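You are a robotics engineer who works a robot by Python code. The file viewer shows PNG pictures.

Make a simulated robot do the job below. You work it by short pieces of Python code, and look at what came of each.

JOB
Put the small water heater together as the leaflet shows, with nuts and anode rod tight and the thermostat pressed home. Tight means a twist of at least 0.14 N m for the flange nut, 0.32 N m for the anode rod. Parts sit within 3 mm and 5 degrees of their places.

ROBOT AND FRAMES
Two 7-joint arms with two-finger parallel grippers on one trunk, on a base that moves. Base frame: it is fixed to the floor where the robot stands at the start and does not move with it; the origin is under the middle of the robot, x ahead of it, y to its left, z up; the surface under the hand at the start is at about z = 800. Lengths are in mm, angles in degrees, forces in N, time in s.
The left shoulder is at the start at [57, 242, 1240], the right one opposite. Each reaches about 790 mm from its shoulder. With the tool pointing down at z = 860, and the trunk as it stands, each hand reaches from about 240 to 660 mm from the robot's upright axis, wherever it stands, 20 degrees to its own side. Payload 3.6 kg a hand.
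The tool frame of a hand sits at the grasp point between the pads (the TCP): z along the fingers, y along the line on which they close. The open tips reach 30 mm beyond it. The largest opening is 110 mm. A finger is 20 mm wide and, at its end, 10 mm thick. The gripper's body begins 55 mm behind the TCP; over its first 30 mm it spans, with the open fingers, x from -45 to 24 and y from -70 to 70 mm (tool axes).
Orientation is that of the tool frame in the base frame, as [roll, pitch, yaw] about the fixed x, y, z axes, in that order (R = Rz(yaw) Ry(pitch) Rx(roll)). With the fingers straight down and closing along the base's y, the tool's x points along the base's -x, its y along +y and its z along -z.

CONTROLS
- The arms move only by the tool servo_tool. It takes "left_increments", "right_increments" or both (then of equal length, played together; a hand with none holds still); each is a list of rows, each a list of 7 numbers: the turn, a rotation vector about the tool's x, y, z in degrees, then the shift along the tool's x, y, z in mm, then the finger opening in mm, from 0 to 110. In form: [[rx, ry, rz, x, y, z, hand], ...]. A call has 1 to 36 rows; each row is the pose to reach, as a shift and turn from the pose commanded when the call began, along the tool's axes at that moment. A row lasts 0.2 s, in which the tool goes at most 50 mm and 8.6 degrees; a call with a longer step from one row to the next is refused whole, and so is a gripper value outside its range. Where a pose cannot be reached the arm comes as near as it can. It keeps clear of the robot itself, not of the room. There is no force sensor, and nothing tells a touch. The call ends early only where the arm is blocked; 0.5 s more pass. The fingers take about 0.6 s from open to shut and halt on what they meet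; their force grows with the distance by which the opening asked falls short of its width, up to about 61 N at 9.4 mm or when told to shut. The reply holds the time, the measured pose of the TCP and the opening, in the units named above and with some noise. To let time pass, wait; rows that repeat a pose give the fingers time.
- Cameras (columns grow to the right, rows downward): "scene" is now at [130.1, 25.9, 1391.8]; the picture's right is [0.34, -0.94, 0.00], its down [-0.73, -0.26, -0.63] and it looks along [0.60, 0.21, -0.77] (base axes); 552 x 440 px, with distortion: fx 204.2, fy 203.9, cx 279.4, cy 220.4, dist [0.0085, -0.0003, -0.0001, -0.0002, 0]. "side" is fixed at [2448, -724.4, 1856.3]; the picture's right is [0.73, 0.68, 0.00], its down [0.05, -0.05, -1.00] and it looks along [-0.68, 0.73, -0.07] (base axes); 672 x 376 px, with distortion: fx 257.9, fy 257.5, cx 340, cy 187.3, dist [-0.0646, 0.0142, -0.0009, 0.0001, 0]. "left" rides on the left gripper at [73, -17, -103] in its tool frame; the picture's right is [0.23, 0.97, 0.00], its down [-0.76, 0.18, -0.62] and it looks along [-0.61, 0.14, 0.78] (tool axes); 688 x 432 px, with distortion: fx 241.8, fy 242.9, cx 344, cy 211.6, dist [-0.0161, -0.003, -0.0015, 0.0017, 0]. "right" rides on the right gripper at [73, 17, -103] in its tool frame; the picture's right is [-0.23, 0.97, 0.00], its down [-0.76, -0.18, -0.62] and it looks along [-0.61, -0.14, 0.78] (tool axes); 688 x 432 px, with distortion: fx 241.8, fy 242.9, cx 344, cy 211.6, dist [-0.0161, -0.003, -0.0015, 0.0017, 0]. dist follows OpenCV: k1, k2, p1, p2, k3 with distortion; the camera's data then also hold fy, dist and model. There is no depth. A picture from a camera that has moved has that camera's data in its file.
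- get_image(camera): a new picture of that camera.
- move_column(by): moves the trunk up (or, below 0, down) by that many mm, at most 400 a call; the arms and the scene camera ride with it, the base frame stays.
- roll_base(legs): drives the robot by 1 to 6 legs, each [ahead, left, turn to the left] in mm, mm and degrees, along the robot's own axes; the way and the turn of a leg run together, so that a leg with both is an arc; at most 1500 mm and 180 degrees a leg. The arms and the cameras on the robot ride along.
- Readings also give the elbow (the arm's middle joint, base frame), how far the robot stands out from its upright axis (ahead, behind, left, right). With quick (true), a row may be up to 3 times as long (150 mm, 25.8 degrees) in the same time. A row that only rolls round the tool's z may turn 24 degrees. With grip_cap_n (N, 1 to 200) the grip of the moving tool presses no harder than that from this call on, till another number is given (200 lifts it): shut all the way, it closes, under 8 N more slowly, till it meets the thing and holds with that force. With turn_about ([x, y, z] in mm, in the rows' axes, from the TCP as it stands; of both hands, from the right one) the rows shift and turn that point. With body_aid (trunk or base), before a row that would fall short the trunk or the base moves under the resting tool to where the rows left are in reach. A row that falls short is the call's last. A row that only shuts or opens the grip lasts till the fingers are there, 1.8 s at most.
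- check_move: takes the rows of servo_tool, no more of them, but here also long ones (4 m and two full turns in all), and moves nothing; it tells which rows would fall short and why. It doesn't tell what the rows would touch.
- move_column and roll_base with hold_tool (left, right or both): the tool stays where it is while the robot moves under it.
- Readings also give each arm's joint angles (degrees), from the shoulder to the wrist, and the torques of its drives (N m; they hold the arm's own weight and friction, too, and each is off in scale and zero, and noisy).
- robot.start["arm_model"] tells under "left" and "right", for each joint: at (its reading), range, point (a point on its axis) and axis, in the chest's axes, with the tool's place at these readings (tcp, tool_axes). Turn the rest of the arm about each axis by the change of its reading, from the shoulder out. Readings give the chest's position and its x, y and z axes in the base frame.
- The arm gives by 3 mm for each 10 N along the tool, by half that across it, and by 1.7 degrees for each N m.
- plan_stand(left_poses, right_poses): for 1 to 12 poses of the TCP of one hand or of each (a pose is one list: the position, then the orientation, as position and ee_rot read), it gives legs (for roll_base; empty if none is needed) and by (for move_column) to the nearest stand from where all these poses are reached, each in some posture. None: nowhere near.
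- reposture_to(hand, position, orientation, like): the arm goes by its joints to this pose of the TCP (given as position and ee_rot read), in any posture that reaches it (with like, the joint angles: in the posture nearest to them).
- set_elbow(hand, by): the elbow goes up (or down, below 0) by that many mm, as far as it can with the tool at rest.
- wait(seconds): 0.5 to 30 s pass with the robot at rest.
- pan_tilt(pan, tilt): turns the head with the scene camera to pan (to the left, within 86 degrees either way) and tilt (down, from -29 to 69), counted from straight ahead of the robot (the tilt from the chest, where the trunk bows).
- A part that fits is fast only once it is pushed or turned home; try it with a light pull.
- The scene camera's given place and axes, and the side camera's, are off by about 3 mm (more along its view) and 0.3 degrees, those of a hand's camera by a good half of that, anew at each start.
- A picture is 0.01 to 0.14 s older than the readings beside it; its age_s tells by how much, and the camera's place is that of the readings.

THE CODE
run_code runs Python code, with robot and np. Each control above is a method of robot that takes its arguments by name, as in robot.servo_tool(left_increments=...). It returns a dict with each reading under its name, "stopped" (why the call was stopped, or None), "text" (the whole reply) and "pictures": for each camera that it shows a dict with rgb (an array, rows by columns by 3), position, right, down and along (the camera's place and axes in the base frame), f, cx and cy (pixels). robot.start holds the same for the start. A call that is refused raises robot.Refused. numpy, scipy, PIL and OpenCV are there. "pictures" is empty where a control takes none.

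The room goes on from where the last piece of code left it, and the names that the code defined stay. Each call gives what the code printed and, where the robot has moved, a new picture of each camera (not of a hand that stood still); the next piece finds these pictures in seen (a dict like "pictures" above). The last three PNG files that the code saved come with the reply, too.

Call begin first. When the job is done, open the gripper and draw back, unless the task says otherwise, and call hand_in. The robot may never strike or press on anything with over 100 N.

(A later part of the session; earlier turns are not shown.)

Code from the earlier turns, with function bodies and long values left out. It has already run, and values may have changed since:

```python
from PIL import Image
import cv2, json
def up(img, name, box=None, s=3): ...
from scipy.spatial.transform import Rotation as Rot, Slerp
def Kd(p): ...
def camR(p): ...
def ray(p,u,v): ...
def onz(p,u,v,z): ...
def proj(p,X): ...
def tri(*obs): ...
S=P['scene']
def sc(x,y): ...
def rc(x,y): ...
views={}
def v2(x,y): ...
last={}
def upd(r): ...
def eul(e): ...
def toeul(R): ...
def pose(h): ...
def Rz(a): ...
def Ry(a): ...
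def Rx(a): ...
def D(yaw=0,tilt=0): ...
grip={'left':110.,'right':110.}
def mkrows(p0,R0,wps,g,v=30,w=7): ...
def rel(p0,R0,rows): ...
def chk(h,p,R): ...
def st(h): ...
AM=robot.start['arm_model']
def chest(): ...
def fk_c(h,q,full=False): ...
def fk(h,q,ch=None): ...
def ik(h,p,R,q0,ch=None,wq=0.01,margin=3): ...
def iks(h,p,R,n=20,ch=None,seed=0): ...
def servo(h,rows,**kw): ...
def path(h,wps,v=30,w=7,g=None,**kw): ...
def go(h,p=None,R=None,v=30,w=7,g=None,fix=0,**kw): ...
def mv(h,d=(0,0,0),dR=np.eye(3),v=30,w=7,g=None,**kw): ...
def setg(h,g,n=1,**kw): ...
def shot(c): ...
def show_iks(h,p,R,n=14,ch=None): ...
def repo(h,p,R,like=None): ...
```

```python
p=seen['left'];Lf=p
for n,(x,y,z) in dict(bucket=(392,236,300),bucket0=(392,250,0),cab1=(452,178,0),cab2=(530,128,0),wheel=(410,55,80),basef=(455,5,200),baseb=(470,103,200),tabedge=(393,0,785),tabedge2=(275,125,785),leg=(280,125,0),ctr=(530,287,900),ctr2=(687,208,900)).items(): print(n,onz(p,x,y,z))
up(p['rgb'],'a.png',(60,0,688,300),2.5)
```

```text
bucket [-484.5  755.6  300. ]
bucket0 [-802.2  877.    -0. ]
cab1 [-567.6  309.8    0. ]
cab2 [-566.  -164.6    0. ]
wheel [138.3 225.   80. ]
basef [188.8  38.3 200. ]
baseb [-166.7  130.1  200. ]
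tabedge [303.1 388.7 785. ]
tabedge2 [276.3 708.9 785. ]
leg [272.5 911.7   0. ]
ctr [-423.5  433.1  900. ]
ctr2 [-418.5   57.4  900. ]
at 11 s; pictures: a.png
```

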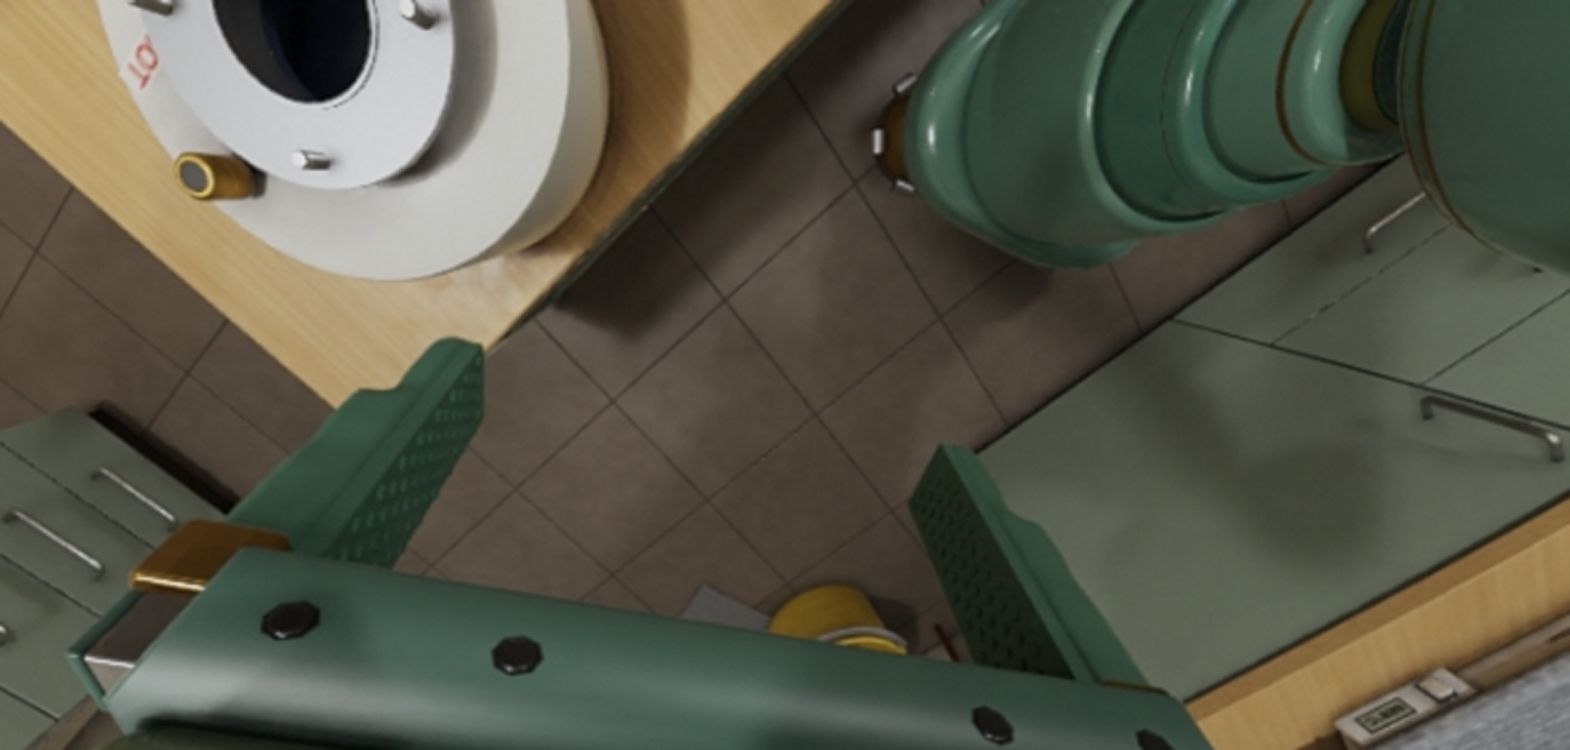

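```python
r=upd(robot.roll_base(legs=[[5,300,3.5]]));print(r['stopped'],r['robot x, y, heading'],r['stands out'])
c,C=chest();print(c)
qs=show_iks('left',[735,580,1215],D(183,40))
```

```text
None [-5.8, 306.0, 3.1] [496.0, 274.0, 661.0, 368.0]
[  33.   308.9 1241.4]
   [ 108.7   16.7  -93.1   37.  -118.2   73.9    2. ] elbow [ 334.2  630.  1306.2] margin 35
   [  97.5   13.5  -54.3   37.    74.6  -87.8 -137.1] elbow [ 343.3  618.6 1265.4] margin 35
   [  93.6    9.8  -36.8   37.    61.1  -92.7 -139.6] elbow [ 347.   604.7 1250.7] margin 32
   [ 103.5   16.2  -75.9   37.  -135.4   80.4   -1.9] elbow [ 338.3  628.4 1287.4] margin 29
   [ 100.6   15.2  -66.    37.  -145.3   84.    -4.7] elbow [ 340.6  625.  1276.8] margin 19
   [  90.8   -6.3   16.4   36.9   13.2  -96.2 -155.9] elbow [ 351.7  543.3 1239.7] margin 16
   [ 90.   -1.   -0.2  37.  149.9  97.4 -29. ] elbow [ 351.5  563.4 1236.6] margin 14
   [ 92.6 -10.5  31.1  37.  122.6  93.8 -37.8] elbow [ 350.8  527.2 1246.9] margin 13
   [  93.6  -11.9   36.6   36.9   -6.7  -92.4 -163.7] elbow [ 350.2  521.8 1250.7] margin 8
at 14 s; pictures: scene, right, left, side
```

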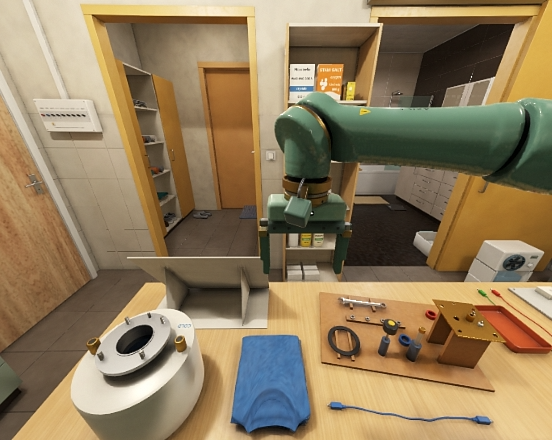

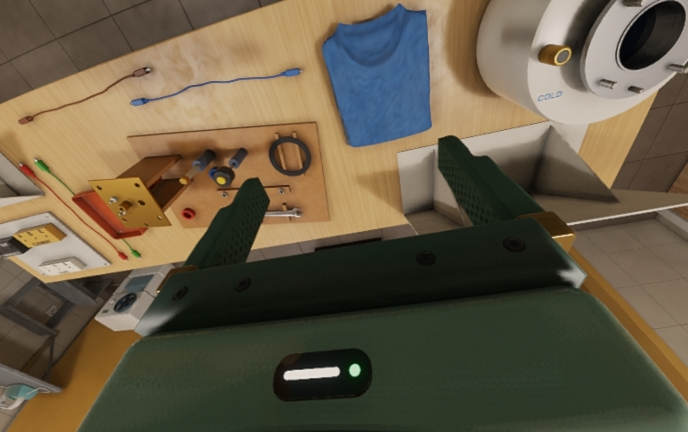

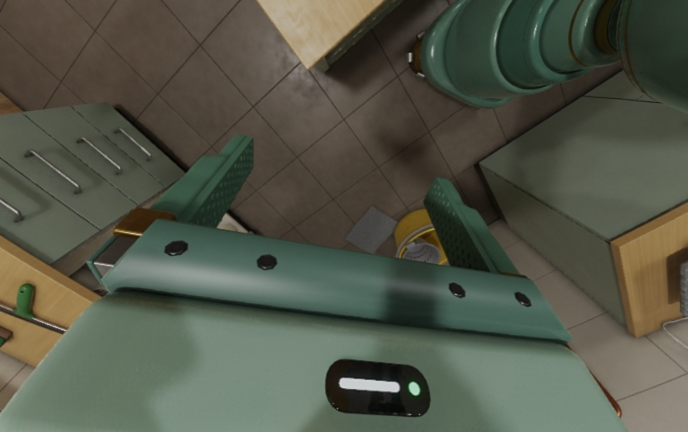

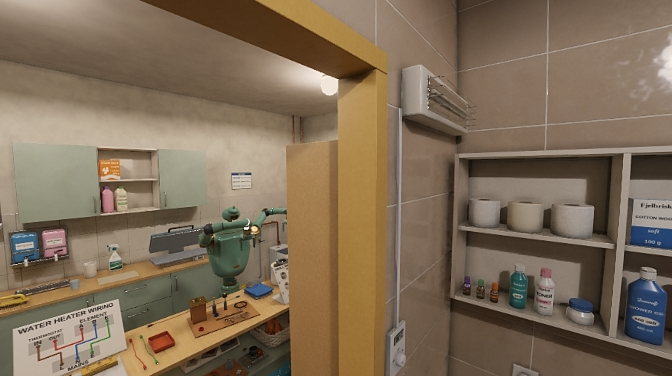

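```python
S1=seen['scene'];R1=seen['right']
print(tri((S1,127,258),(views[0],*v2(720,354))),tri((S1,268,258),(S,*sc(537,101)),(views[2],*v2(303,517))))
qs=show_iks('left',[680,590,1180],D(183,18))
```

```text
(array([ 642.2,  814.7, 1055.9]), [array([-0.1,  0.2]), array([ 0.1, -0.1])]) (array([ 651. ,  378.4, 1071.3]), [array([ 0.1, -1. ]), array([0.1, 0.6]), array([-0.3,  0.5])])
   [ 106.6   13.5  -85.8   27.9 -127.4  102.5  -17.9] elbow [ 339.6  613.4 1299.4] margin 26
   [ 110.1   13.3 -101.1   27.9 -110.8   97.5  -15.8] elbow [ 337.3  612.6 1310.5] margin 26
   [ 113.4   12.3 -115.8   27.9  -94.7   92.9  -14.9] elbow [ 335.4  609.1 1320.8] margin 26
   [  96.6    7.9  -34.5   27.8   74.8 -117.6 -132.6] elbow [ 347.4  595.3 1267.5] margin 26
   [  98.4   10.   -46.4   27.8   85.  -114.7 -131.9] elbow [ 345.7  602.1 1273.4] margin 26
   [ 94.9  -4.1  18.5  27.9 120.  120.4 -46.4] elbow [ 350.9  555.9 1261.9] margin 19
   [ 95.   -4.3  19.2  27.9 119.3 120.4 -46.5] elbow [ 350.9  555.4 1262.1] margin 19
   [  95.4   -5.4   24.3   27.8   15.9 -119.5 -145.9] elbow [ 350.8  551.8 1263.7] margin 18
   [ 105.2  -12.9   79.5   27.8  -45.6 -104.6 -161.9] elbow [ 345.8  526.9 1295. ] margin 10
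   [ 100.7   11.7  -59.    27.9 -156.9  111.1  -24.1] elbow [ 343.8  607.8 1280.8] margin 7
at 14 s; pictures: none, as the robot has not moved
```

```python
repo('left',[480,620,1260],D(183,18),like=[110,40,-101,90,-110,97,-16])
go('left',[680,590,1190],D(183,18));st('left')
p=shot('left');up(p['rgb'],'a.png',(100,0,600,260),3)
```

```text
left [ 479.5  619.4 1260.5] [180.  -18.1   2.9] gap 109.4 q [ 129.9   52.2  -98.7   98.4 -116.8  112.9    8.3] stop None
left [ 679.7  593.4 1190.4] [179.9 -18.    2.9] gap 109.4 q [ 110.5   12.7  -99.1   25.9 -112.9   99.5  -18. ] stop None
at 20 s; pictures: scene, left, side, a.png
```

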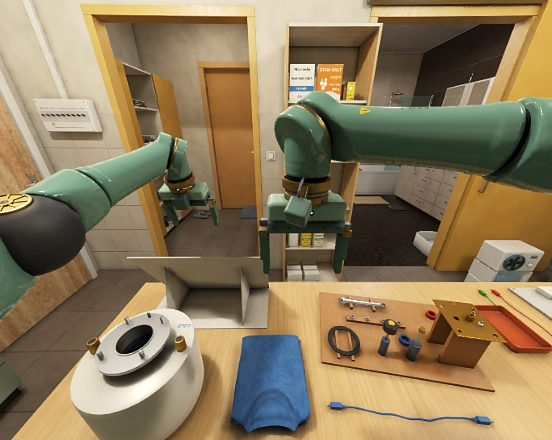

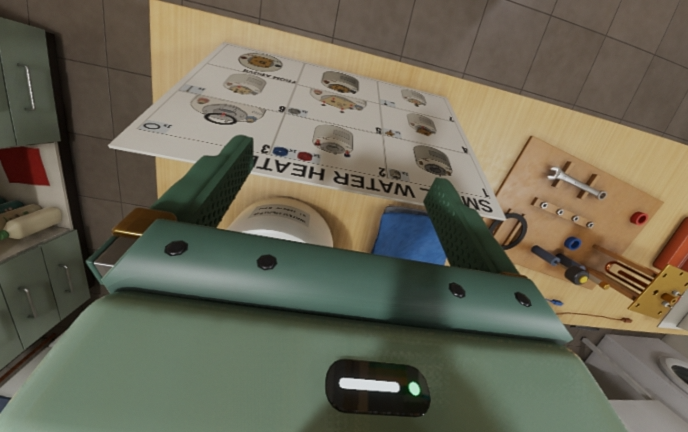

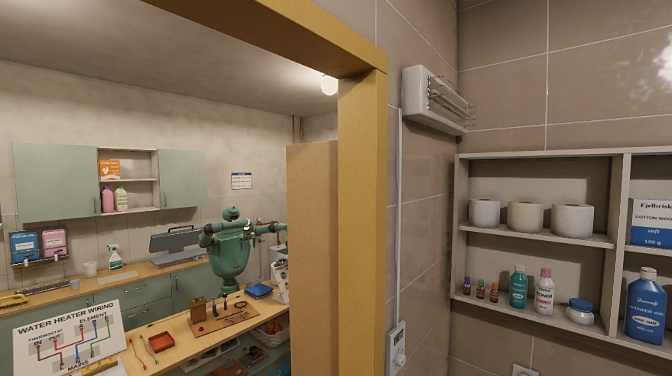

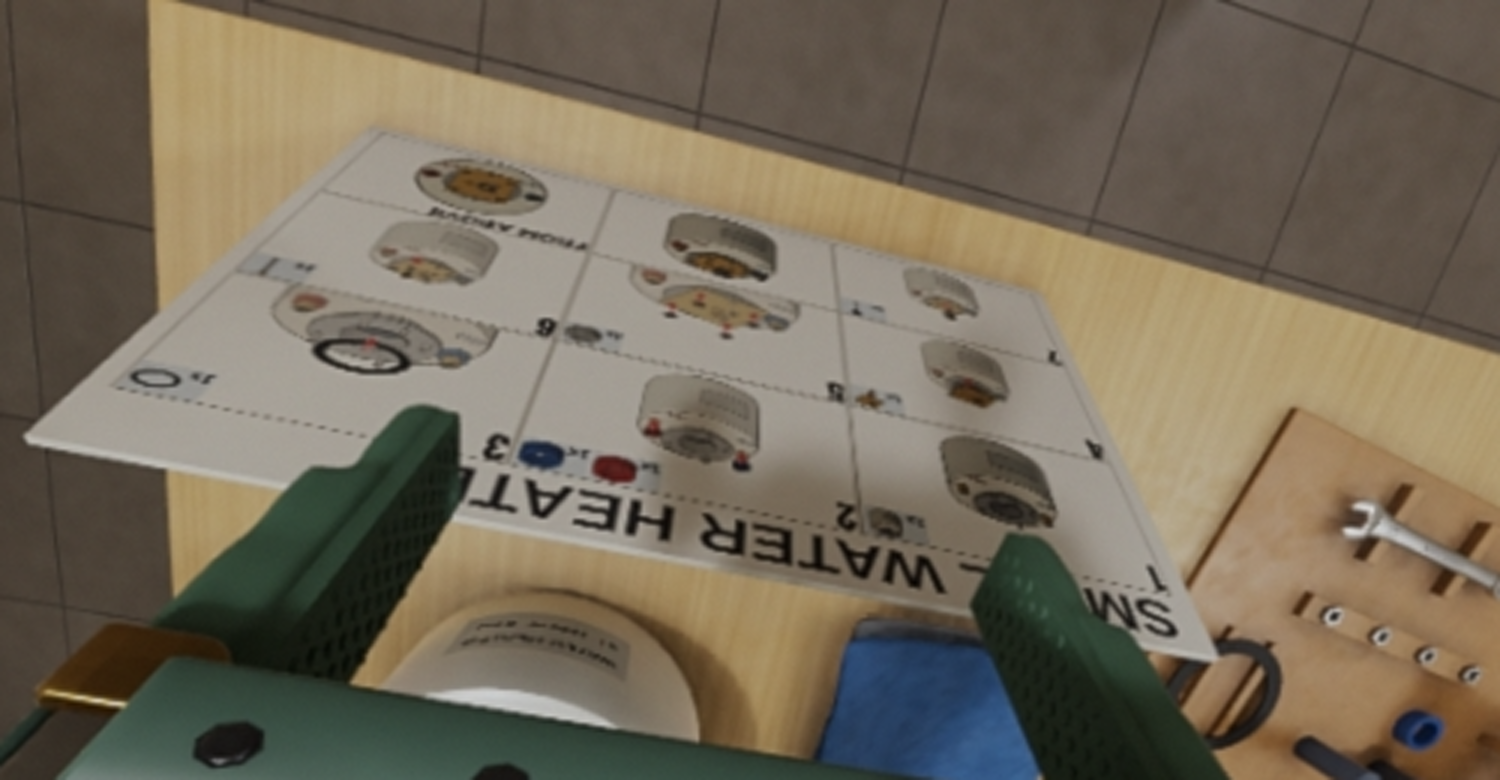

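```python
Lv1=p
def lc(x,y): return (100+(x+.5)/3-.5,(y+.5)/3-.5)
TL=tri((S1,268,258),(S,*sc(537,101)),(views[2],*v2(303,517)),(Lv1,*lc(1217,658)));TR=tri((S1,127,258),(views[0],*v2(720,354)),(Lv1,*lc(25,438)))
BL=onz(Lv1,*lc(1043,289),788);BR=onz(Lv1,*lc(372,127),788)
print(TL,TR,BL,BR)
def rect(p,O,U,V,w,h,s=3):
    xs,ys=np.meshgrid(np.arange(int(w*s))/s,np.arange(int(h*s))/s)
    X=O+xs[...,None]*U+ys[...,None]*V
    K,d=Kd(p);Xc=(X-p['position'])@camR(p).T
    x=Xc[...,0]/Xc[...,2];y=Xc[...,1]/Xc[...,2];r2=x*x+y*y
    k=1+d[0]*r2+d[1]*r2*r2
    xd=x*k+2*d[2]*x*y+d[3]*(r2+2*x*x);yd=y*k+d[2]*(r2+2*y*y)+2*d[3]*x*y
    return cv2.remap(p['rgb'],(K[0,0]*xd+K[0,2]).astype('f4'),(K[1,1]*yd+K[1,2]).astype('f4'),cv2.INTER_CUBIC)
LO=TL[0];LU=(TR[0]-TL[0]);LW=np.linalg.norm(LU);LU/=LW;LV=BL-TL[0];LV-=LU*(LV@LU);LH=np.linalg.norm(LV);LV/=LH
print(LW,LH,LV*100)
Image.fromarray(rect(Lv1,LO,LU,LV,LW,LH,3)).save('a.png')
```

```text
(array([ 661.5,  383. , 1064.7]), [array([-1. , -1.3]), array([0.8, 0.8]), array([0.7, 0.2]), array([-1.6,  1.8])]) (array([ 636.8,  808.3, 1059.4]), [array([0.3, 0.4]), array([ 0.1, -0.2]), array([-0.9,  0. ])]) [820.8 383.4 788. ] [791.4 817.4 788. ]
426.0805063632099 319.2955166653872 [ 49.8   1.8 -86.7]
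at 20 s; pictures: a.png
```

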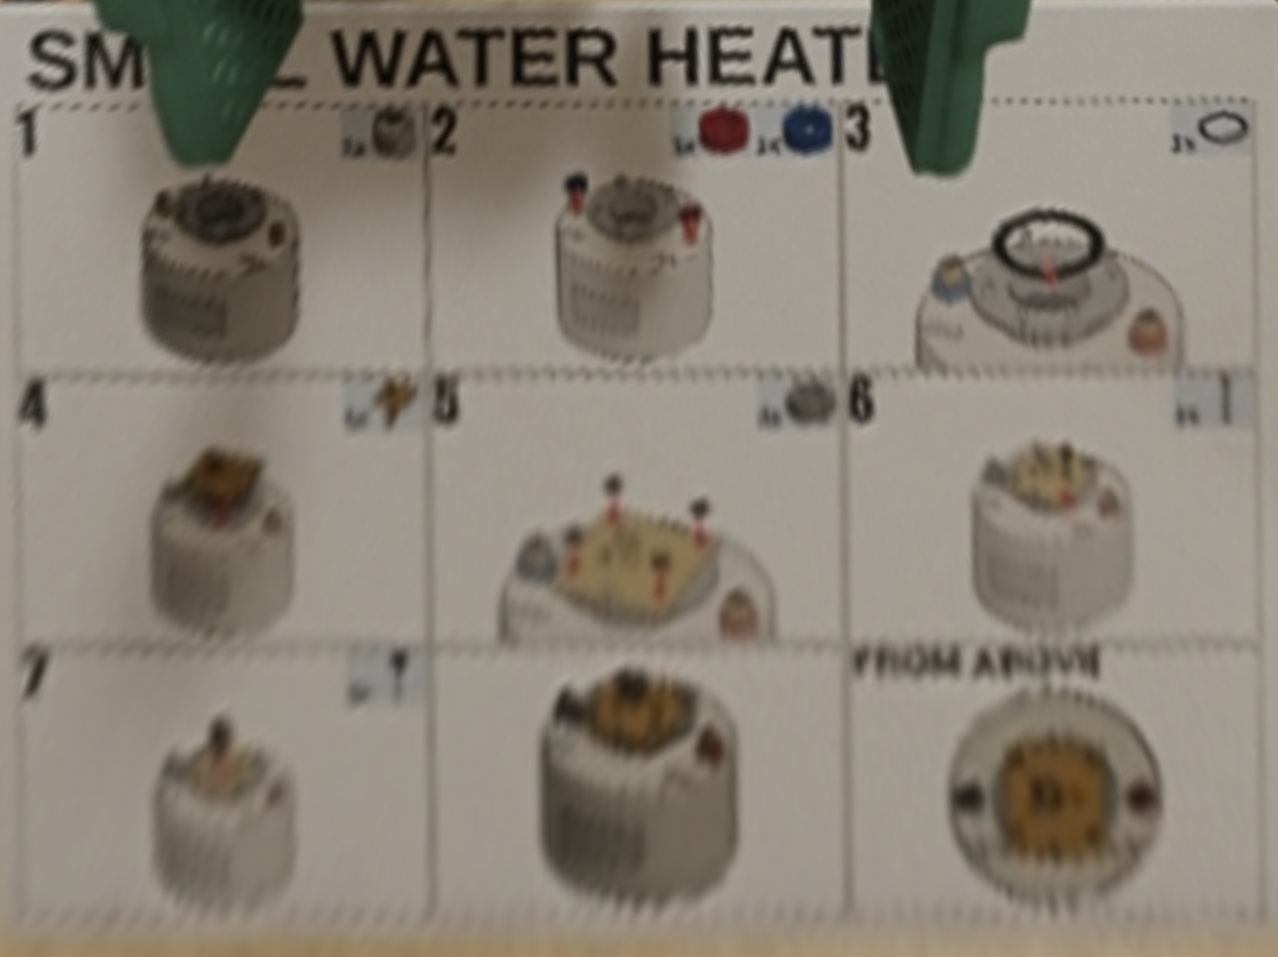

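```python
t0=last['time_s']
r=upd(robot.roll_base(legs=[[45,0,0]]));print(r['stopped'],r['robot x, y, heading'],r['time_s']-t0)
go('left',[735,600,1190],D(183,18));st('left')
go('left',[750,600,1090],D(183,18));st('left')
Lv2=shot('left');Image.fromarray(rect(Lv2,LO,LU,LV,LW,LH,3)).save('a.png')
```

```text
None [40.7, 306.7, 3.4] 1.5
!! None | ['left hand out of reach, approached as far as the arm can: row 1 (row 1: the arm is stretched; short by 5.0 mm and 0.0 degrees)']
left [ 731.7  595.6 1188.9] [179.7 -17.9   3.3] gap 109.4 q [ 109.2    5.3  -99.2    9.9 -112.2  100.9  -26.7] stop None
!! None | ['left hand out of reach, approached as far as the arm can: row 4 (row 4: the arm is stretched; short by 26.0 mm and 0.0 degrees)']
left [ 741.7  599.3 1116.5] [-179.6  -18.3    2.6] gap 109.4 q [ 101.9    2.6  -97.9    4.1 -110.    92.1  -26.5] stop None
at 24 s; pictures: scene, right, left, side, a.png
```

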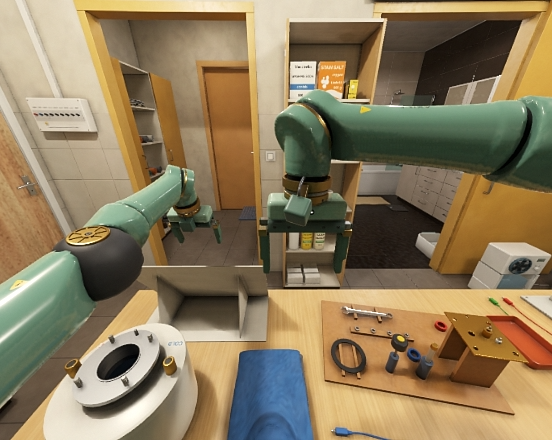

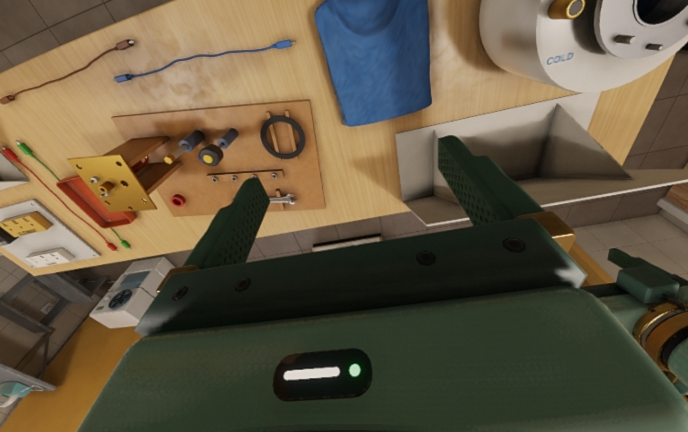

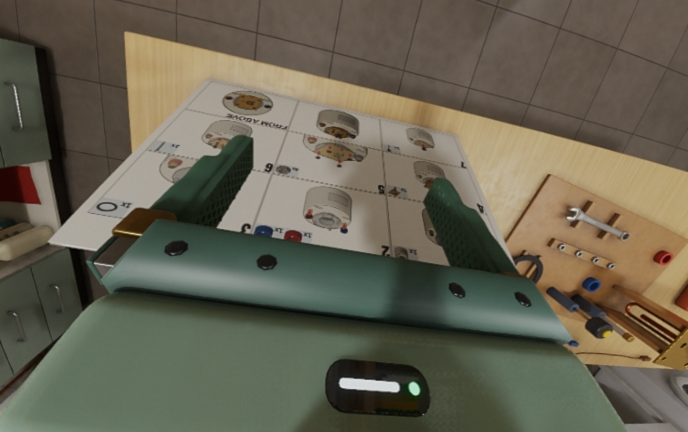

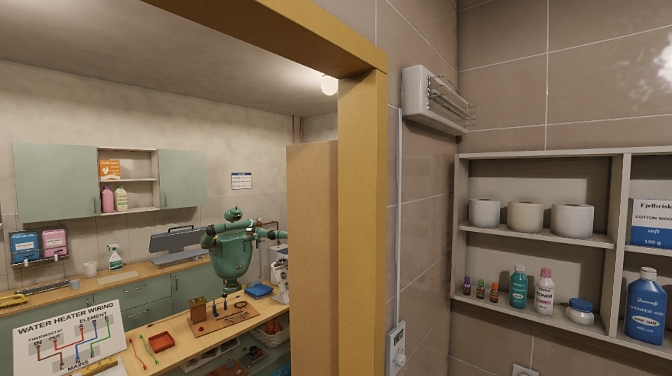

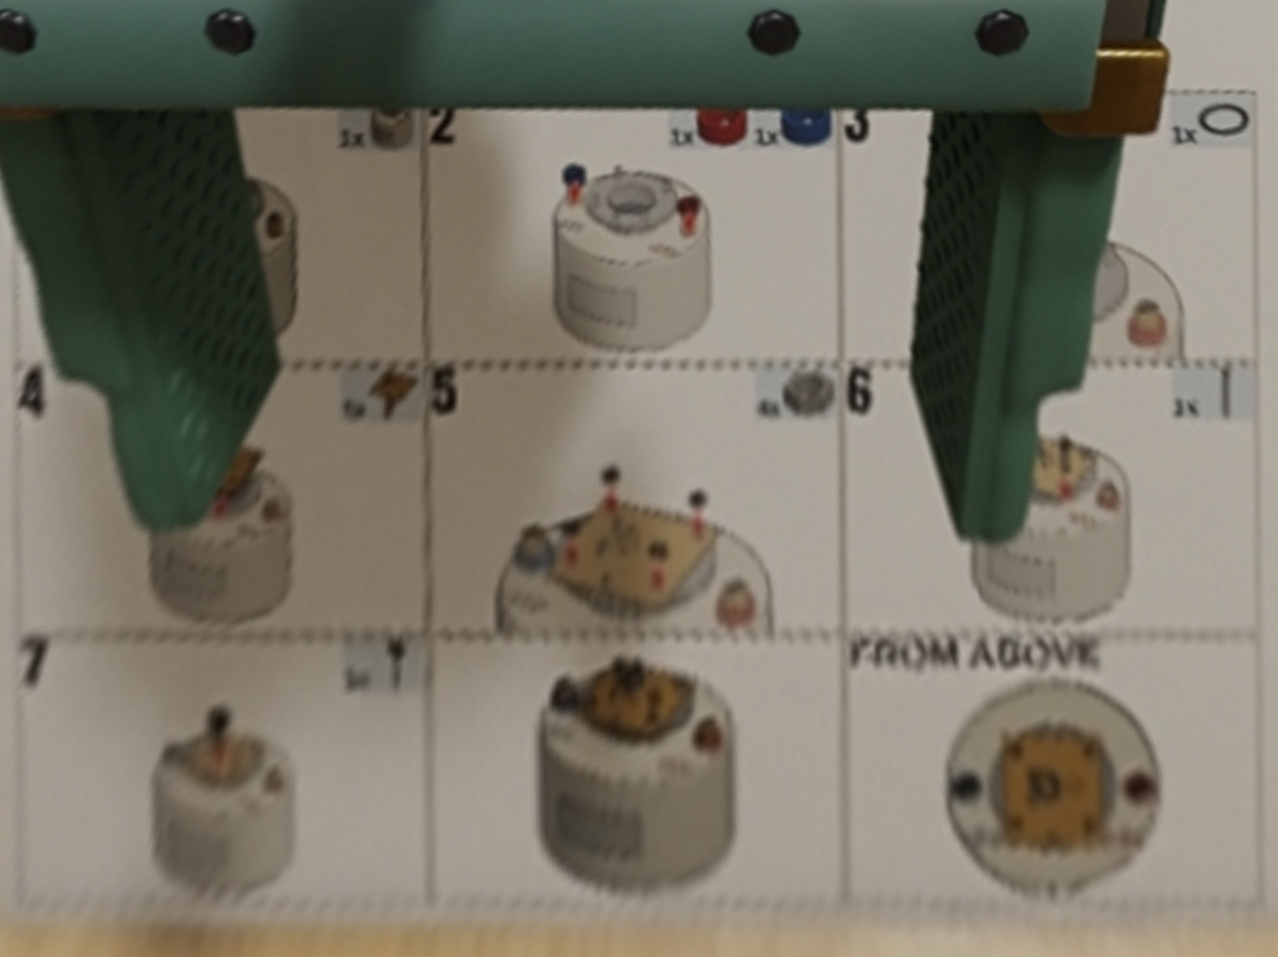

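```python
go('left',[680,600,1200],D(183,18))
go('left',[480,640,1180],D(183,10));st('left')
TV=[]
def snap(h,lst=None):
    robot.wait(seconds=0.5)
    r=upd(robot.get_image(camera=h));p=r['pictures'][h]
    if h in('left','right'): p['tcp']=pose(h)
    p['cam']=h
    if lst is not None: lst.append(p)
    return p
go('left',[405,640,1090],D(183,0));st('left');p=snap('left',TV)
up(p['rgb'],'a.png',(150,0,550,260),3.5)
print(last['text'])
```

```text
!! None | ['left hand out of reach, approached as far as the arm can: row 1 (row 1: joint 4 at its end (1 is at the shoulder); short by 19.0 mm and 0.0 degrees)']
!! None | ['left hand out of reach, approached as far as the arm can: row 1 (row 1: joint 4 at its end (1 is at the shoulder); short by 25.0 mm and 1.0 degrees)']
left [ 740.4  600.  1125.2] [-179.8  -17.5    2.7] gap 109.4 q [ 102.8    2.4  -98.4    3.5 -110.3   94.3  -27.8] stop None
!! None | ['left hand out of reach, approached as far as the arm can: row 1 (row 1: joint 4 at its end (1 is at the shoulder); short by 28.0 mm and 1.0 degrees)']
left [ 737.7  600.  1126. ] [-179.8  -17.4    2.6] gap 109.4 q [ 102.6    1.3  -98.3    1.1 -110.2   94.5  -29.3] stop None
taken
at 26 s; pictures: scene, left, side, a.png
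```

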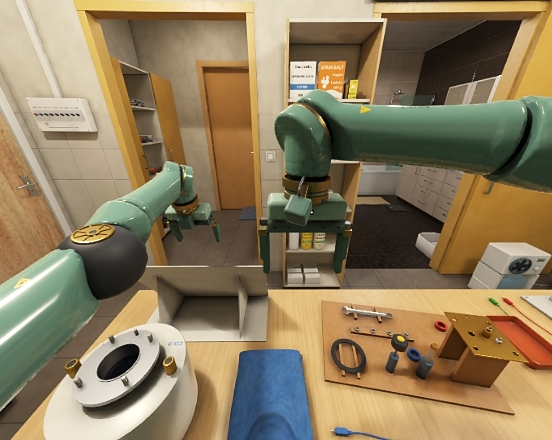

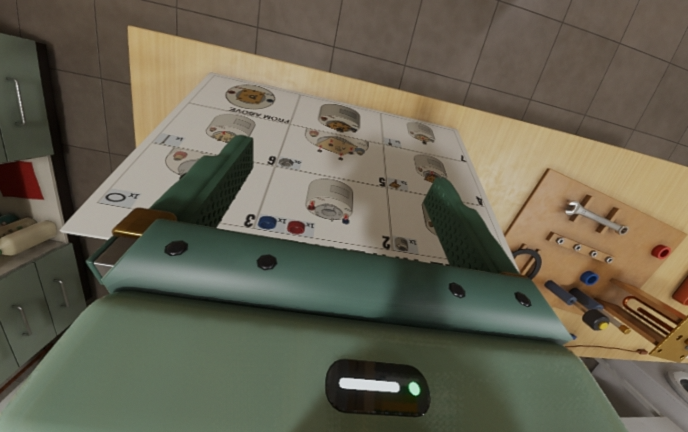

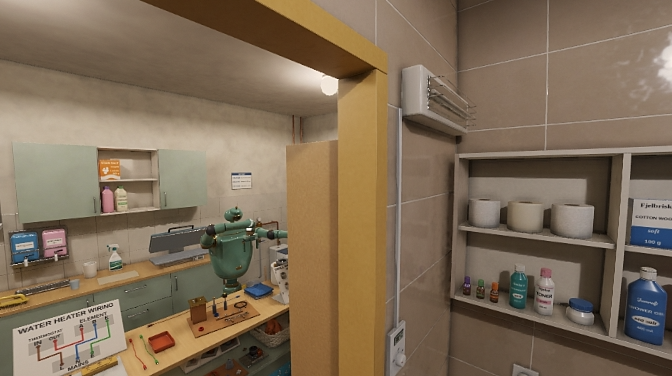

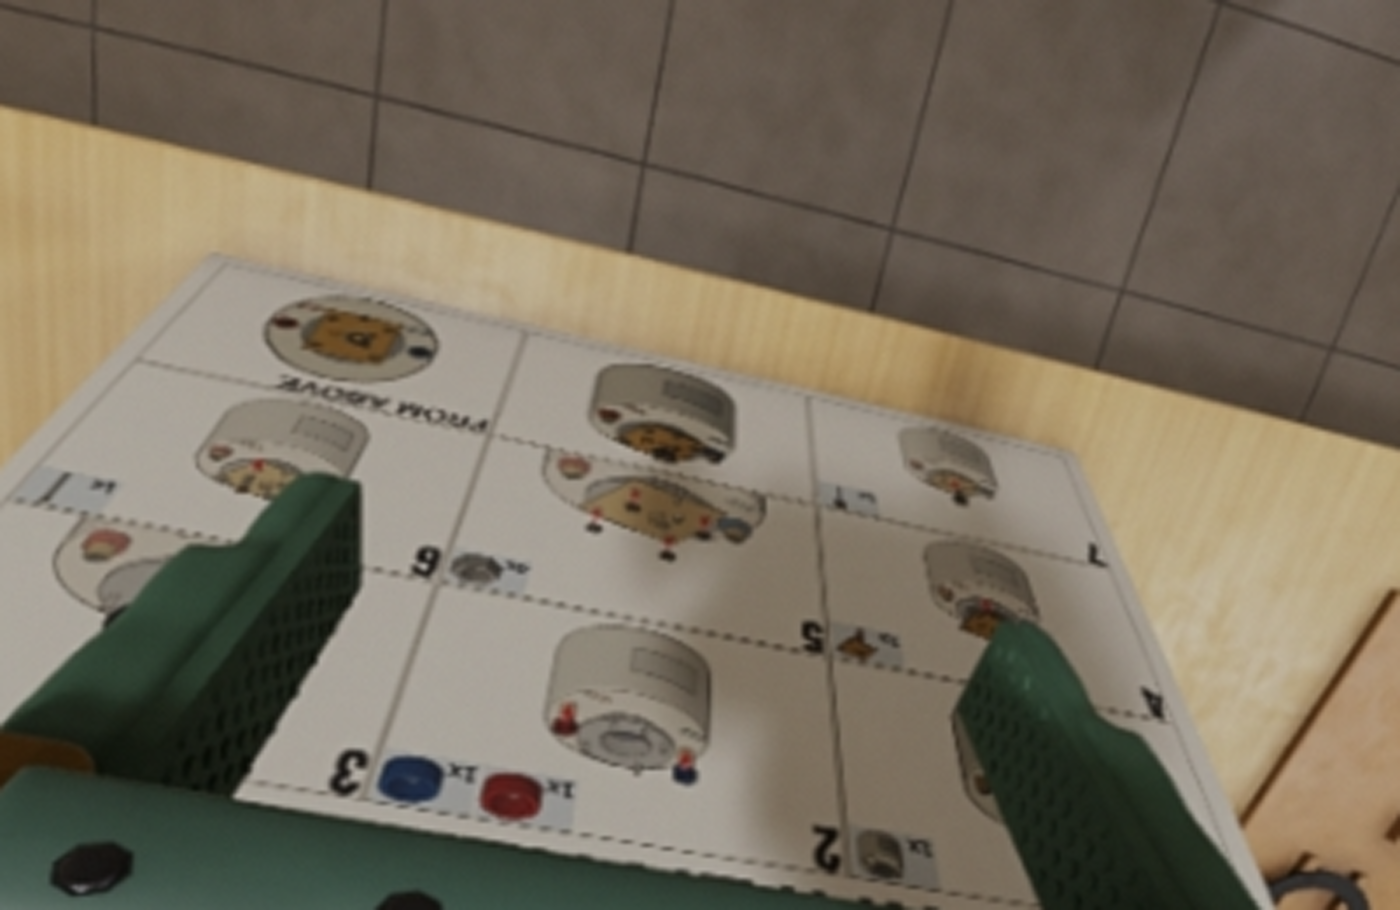

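```python
class Short(Exception): pass
def servo(h,rows,ok=False,**kw):
    r=upd(robot.servo_tool(**{h+'_increments':rows},**kw))
    grip[h]=rows[-1][6]
    if r['stopped'] or 'short' in r['text']:
        msg=f"{r['stopped']} | {[l for l in r['text'].split(chr(10)) if 'short' in l or 'block' in l]}"
        print('!!',msg);st(h)
        if not ok: raise Short(msg)
    return r
r=upd(robot.move_column(by=90));print(r['text'])
```

```text
time_s: 27.4
left_position: [726.0, 599.4, 1242.7]
left_ee_rot: [179.9, -19.9, 2.9]
left_finger_gap: 109.4
left_joint angles: [102.8, 5.4, -103.8, 9.4, -104.6, 92.9, -24.3]
left_joint torques: [30.19, -0.45, 0.73, -1.77, 0.05, -0.12, -0.12]
left_elbow: [377.3, 572.3, 1373.7]
right_position: [482.0, 292.7, 1318.8]
right_ee_rot: [-179.9, -0.3, -176.6]
right_finger_gap: 110.1
right_joint angles: [126.0, 15.1, -102.6, 84.9, -93.4, 109.8, -149.1]
right_joint torques: [15.11, 1.84, 6.92, -3.29, 0.18, 0.09, -0.11]
right_elbow: [356.6, 31.2, 1490.7]
trunk travel left (down, up): [-445.0, 318.0]
robot x, y, heading: [40.6, 306.6, 3.4]
stands out: [756.0, 315.0, 322.0, 363.0]
chest position: [60.8, 309.7, 1330.0]
chest axes: [[0.9971, 0.0575, -0.0508], [-0.0576, 0.9983, -0.0001], [0.0507, 0.003, 0.9987]]
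head pan, tilt: [-0.1, 25.0]
the left hand was carried 12.0 mm aside
at 27 s; pictures: scene, right, left, side
```

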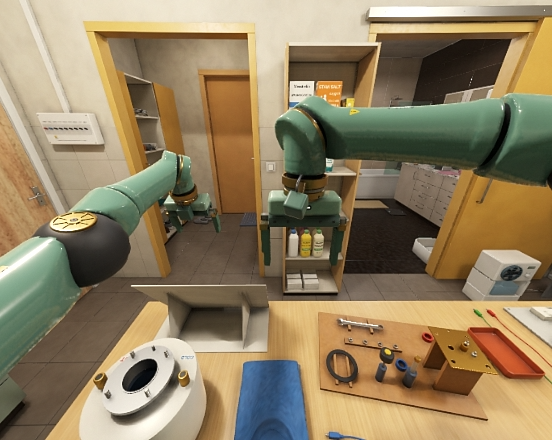

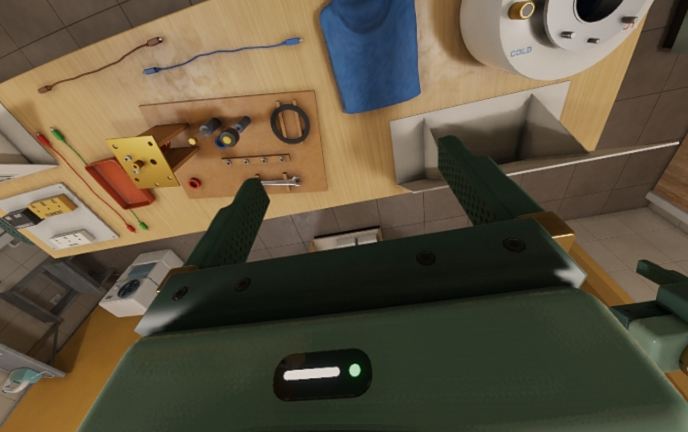

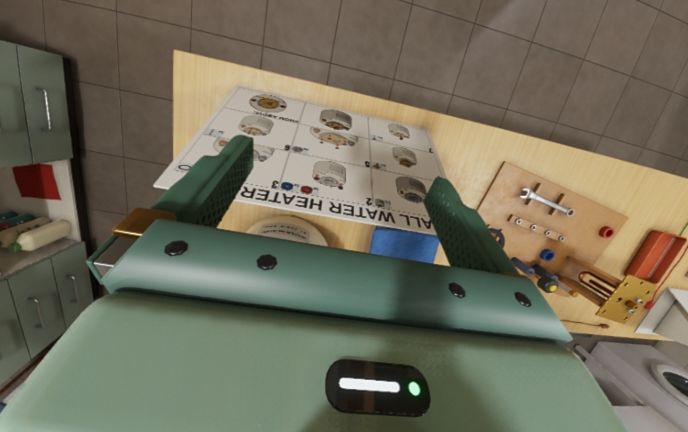

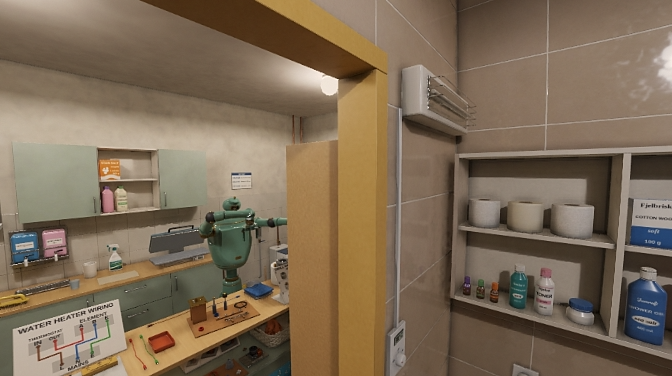

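```python
repo('left',[480,640,1240],D(183,5),like=[115,45,-99,90,-115,110,5])
go('left',[405,640,1090],D(183,0));st('left');p=snap('left',TV:=[])
up(p['rgb'],'a.png',(150,0,550,260),3.5)
```

```text
left [ 480.   639.1 1239.7] [179.8  -5.2   2.8] gap 109.4 q [ 106.6   58.   -90.8  103.6 -123.   116.9    6.3] stop None
left [ 403.   641.1 1090.8] [-179.9    0.1    3.4] gap 109.4 q [  86.7   67.4  -93.5  119.3 -127.4  100.3   21.5] stop None
at 32 s; pictures: scene, left, side, a.png
```

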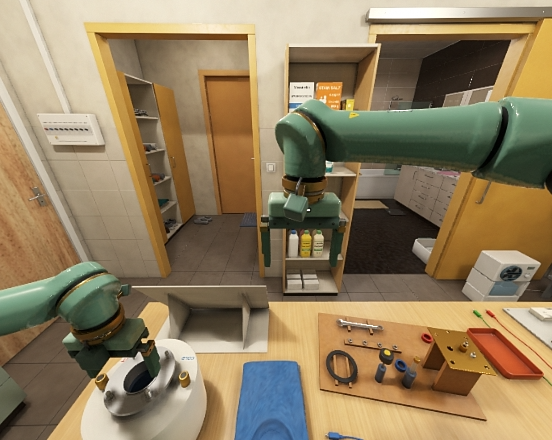

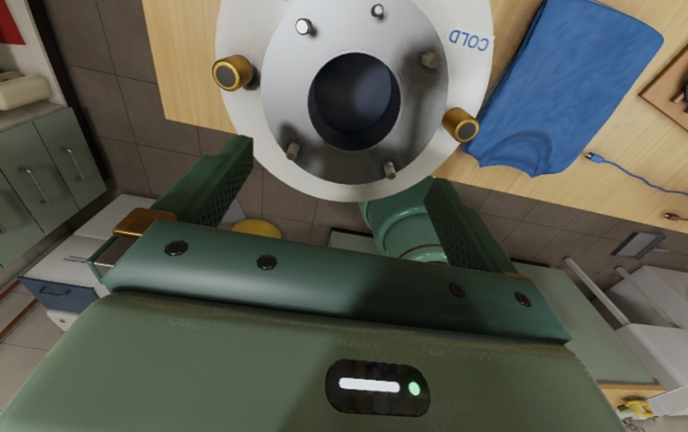

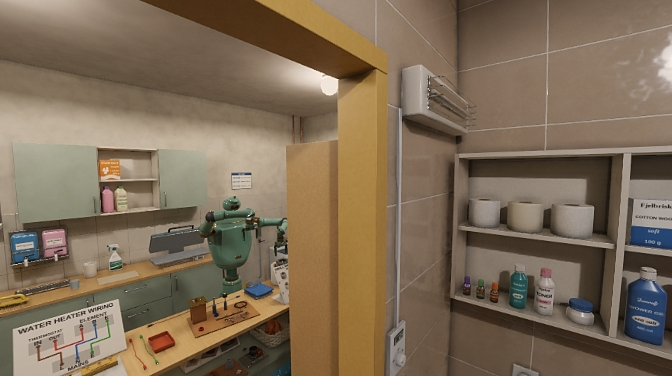

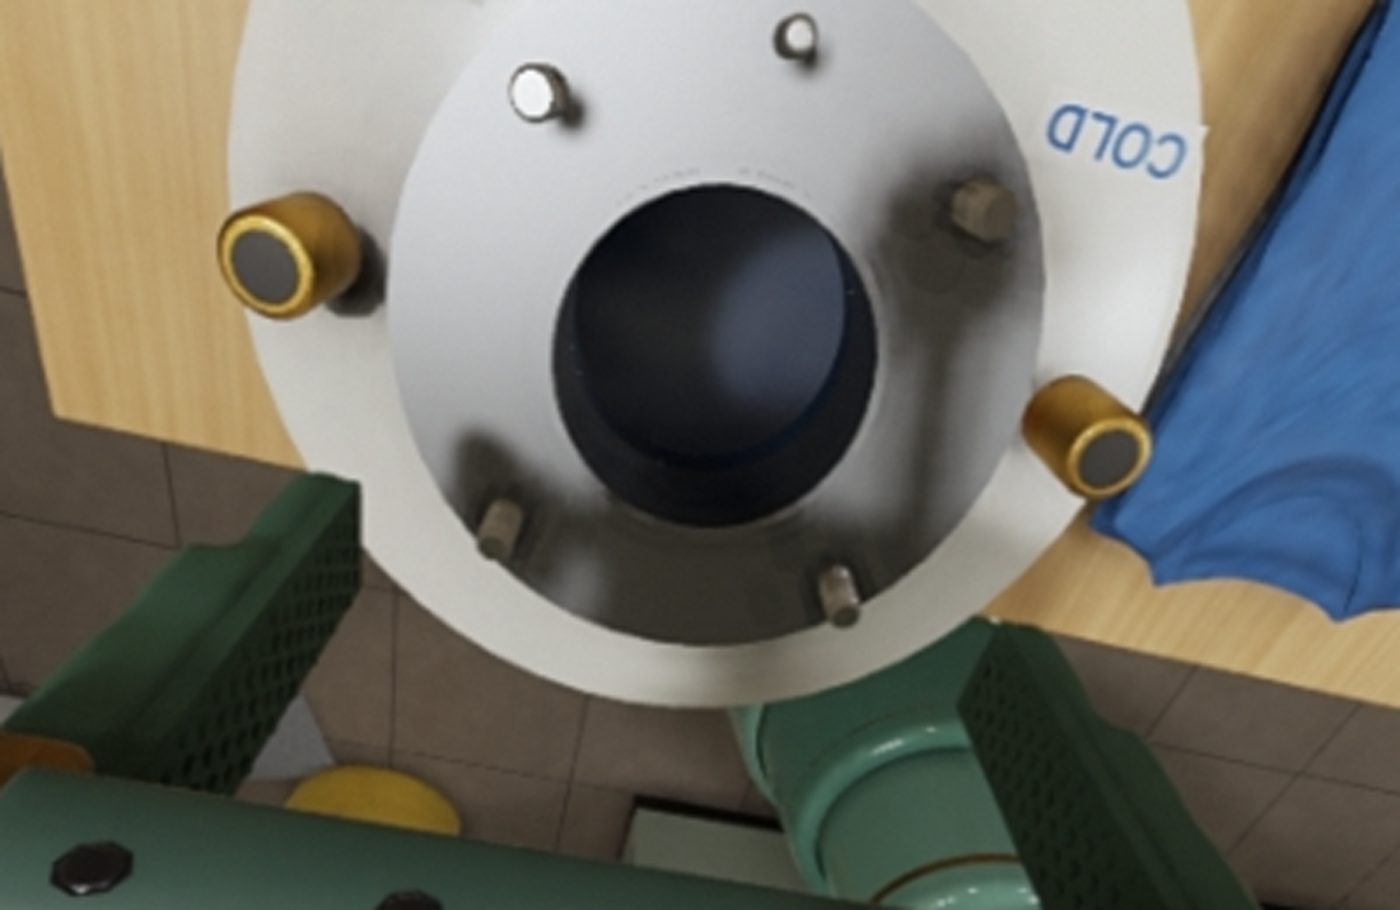

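```python
TC=np.array([427,650,1004.])
def viewpose(h,target,yaw,tilt=0,dist=170,ang=22,lat=0):
    # put target at angle 'ang' (deg, from tool z toward -x) and distance dist from the camera
    R=D(yaw,tilt);cam=np.array([73,-17 if h=='left' else 17,-103.])
    d=np.array([-np.sin(np.radians(ang)),0,np.cos(np.radians(ang))])*dist;d[1]=lat-cam[1]*0.7
    return np.array(target)-R@(cam+d),R
for yaw,tilt,dist in [(183,0,215),(123,0,215),(63,0,215),(15,0,215),(120,-15,215),(183,-20,215),(243,-15,215),(303,0,215),(243,0,260)]:
    pp,RR=viewpose('left',TC,yaw,tilt,dist,ang=20)
    tips=[pp+RR@np.array([x,y,30]) for x in(-10,10) for y in(-65,65)]
    print(yaw,tilt,pp,'min tip z',min(t[2] for t in tips))
    if min(t[2] for t in tips)<1045: print('skip');continue
    try:
        go('left',pp,RR,w=8.5);st('left');snap('left',TV)
    except Short as e: break
def sheet(ims,name,cols=3):
    h,w=ims[0].shape[:2];rows=-(-len(ims)//cols);out=np.zeros((rows*h,cols*w,3),'u1')
    for i,im in enumerate(ims): out[i//cols*h:i//cols*h+h,i%cols*w:i%cols*w+w]=im
    Image.fromarray(out).save(name)
sheet([p['rgb'][:260,130:560] for p in TV],'a.png',4)
```

```text
183 0 [ 427.8  644.9 1103. ] min tip z 1073.0339134689702
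left [ 429.2  644.3 1102.2] [179.9   0.1   2.9] gap 109.4 q [  88.6   64.4  -92.9  113.6 -126.1  102.2   17.2] stop None
123 0 [ 423.   646.8 1103. ] min tip z 1073.0339134689702
left [ 422.6  648.3 1103.9] [180.    0.3 -57.3] gap 109.4 q [  95.5   65.4 -101.1  115.1 -122.7   98.4  -40.9] stop None
63 0 [ 422.2  651.8 1103. ] min tip z 1073.0339134689702
left [ 423.1  649.6 1103.2] [ 180.     0.1 -117.1] gap 109.4 q [  99.5   65.3 -106.2  114.8 -120.6   95.5  -99.9] stop None
15 0 [ 425.2  654.8 1103. ] min tip z 1073.0339134689702
left [ 425.8  656.3 1102.4] [-179.9    0.3 -164.9] gap 109.4 q [ 101.3   65.2 -110.   113.7 -119.2   92.4 -147.5] stop None
120 -15 [ 435.7  624.8 1099.5] min tip z 1067.9551544671458
left [ 434.8  625.9 1098.6] [179.8  14.9 -59.7] gap 109.4 q [  93.1   51.8 -101.4  107.7 -133.   115.7  -45.2] stop None
183 -20 [ 461.6  646.7 1096.9] min tip z 1065.2677057355716
left [ 463.1  645.8 1098. ] [179.8  20.    3.1] gap 109.4 q [  85.2   49.6  -90.9   86.3 -125.   123.2   -5.6] stop None
243 -15 [ 443.4  671.  1099.5] min tip z 1067.9551544671458
left [ 442.3  671.4 1100.3] [-179.6   15.1   62.9] gap 109.4 q [  69.7   64.3  -70.7   98.4 -119.9  109.2   56.9] stop None
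303 0 [ 431.   653.2 1103. ] min tip z 1073.0339134689702
left [ 429.8  652.8 1102.1] [179.7   0.1 123. ] gap 109.4 q [  65.6   63.4  -66.1  112.8 -139.5  114.9  128.1] stop None
243 0 [ 438.8  661.9 1145.3] min tip z 1115.3200814043362
left [ 440.1  660.7 1145.5] [-179.9    0.    62.7] gap 109.4 q [  79.4   64.3  -74.7  110.2 -133.4  116.9   65.1] stop None
at 55 s; pictures: scene, left, side, a.png
```

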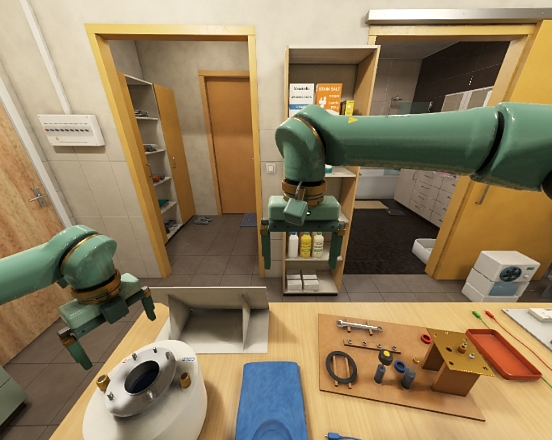

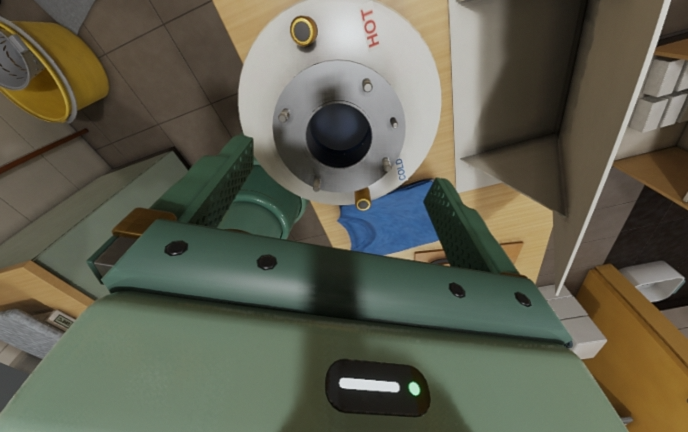

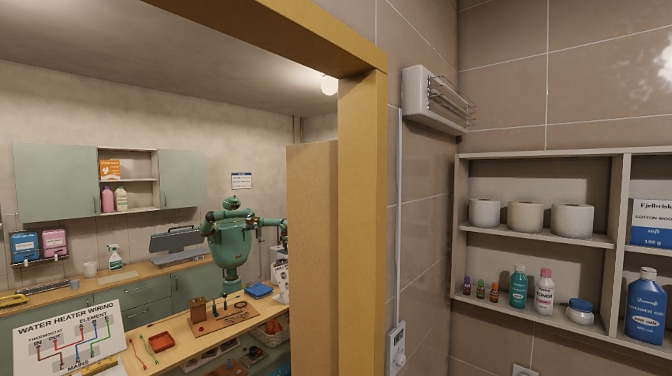

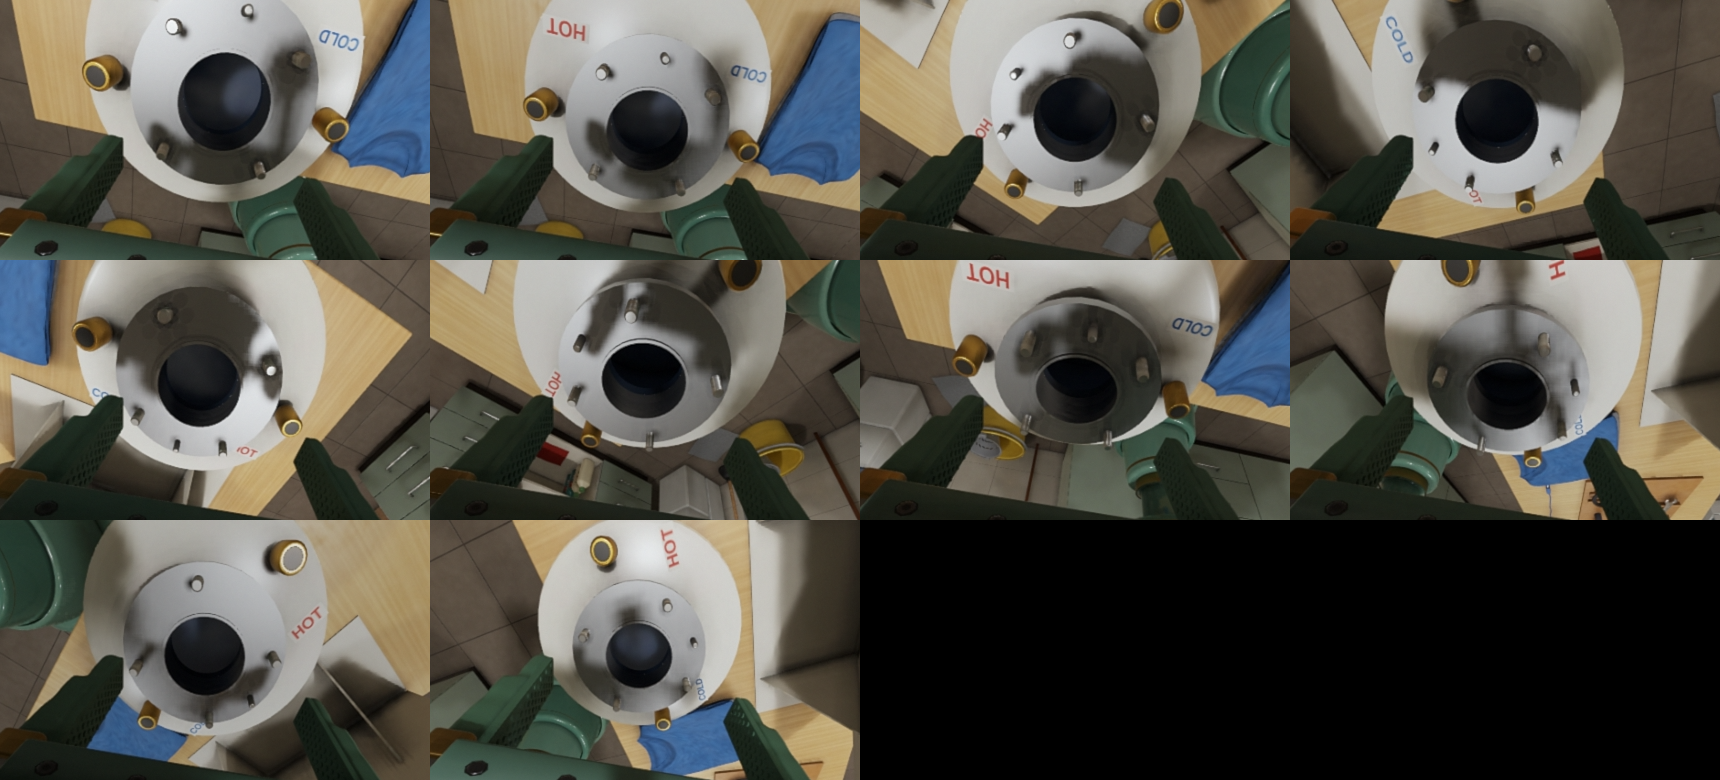

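```python
np.set_printoptions(precision=2,suppress=True,linewidth=170)
for p in TV:
    t,R=p['tcp'];print(R.T@(p['position']-t),(R.T@p['along'])*100,(R.T@p['right'])*100,p['age_s'])
up(TV[6]['rgb'],'a.png',(220,10,480,210),6)
up(TV[5]['rgb'],'b.png',(220,0,480,210),6)
```

```text
[  73.76  -18.93 -105.3 ] [-60.54  14.1   78.34] [22.68 97.4  -0.01] 0.102
[  71.33  -18.03 -103.26] [-60.75  13.91  78.21] [22.7  97.39  0.31] 0.11
[  73.32  -16.75 -102.89] [-60.53  14.25  78.32] [22.92 97.34 -0.01] 0.089
[  71.63  -16.41 -101.03] [-60.6   14.56  78.2 ] [23.1  97.3  -0.21] 0.084
[  74.42  -17.35 -103.56] [-60.38  14.51  78.38] [23.17 97.27 -0.15] 0.11
[  72.09  -15.49 -103.88] [-60.72  14.05  78.2 ] [22.38 97.47 -0.14] 0.11
[  72.67  -15.11 -101.21] [-60.95  13.61  78.11] [22.36 97.47  0.47] 0.106
[  71.6   -18.87 -102.46] [-60.87  13.96  78.09] [22.46 97.44  0.08] 0.084
[  73.5   -17.08 -102.32] [-60.57  14.18  78.29] [22.54 97.42 -0.21] 0.097
[  74.64  -18.22 -103.17] [-60.75  14.26  78.14] [22.99 97.33  0.1 ] 0.109
at 55 s; pictures: a.png, b.png
```

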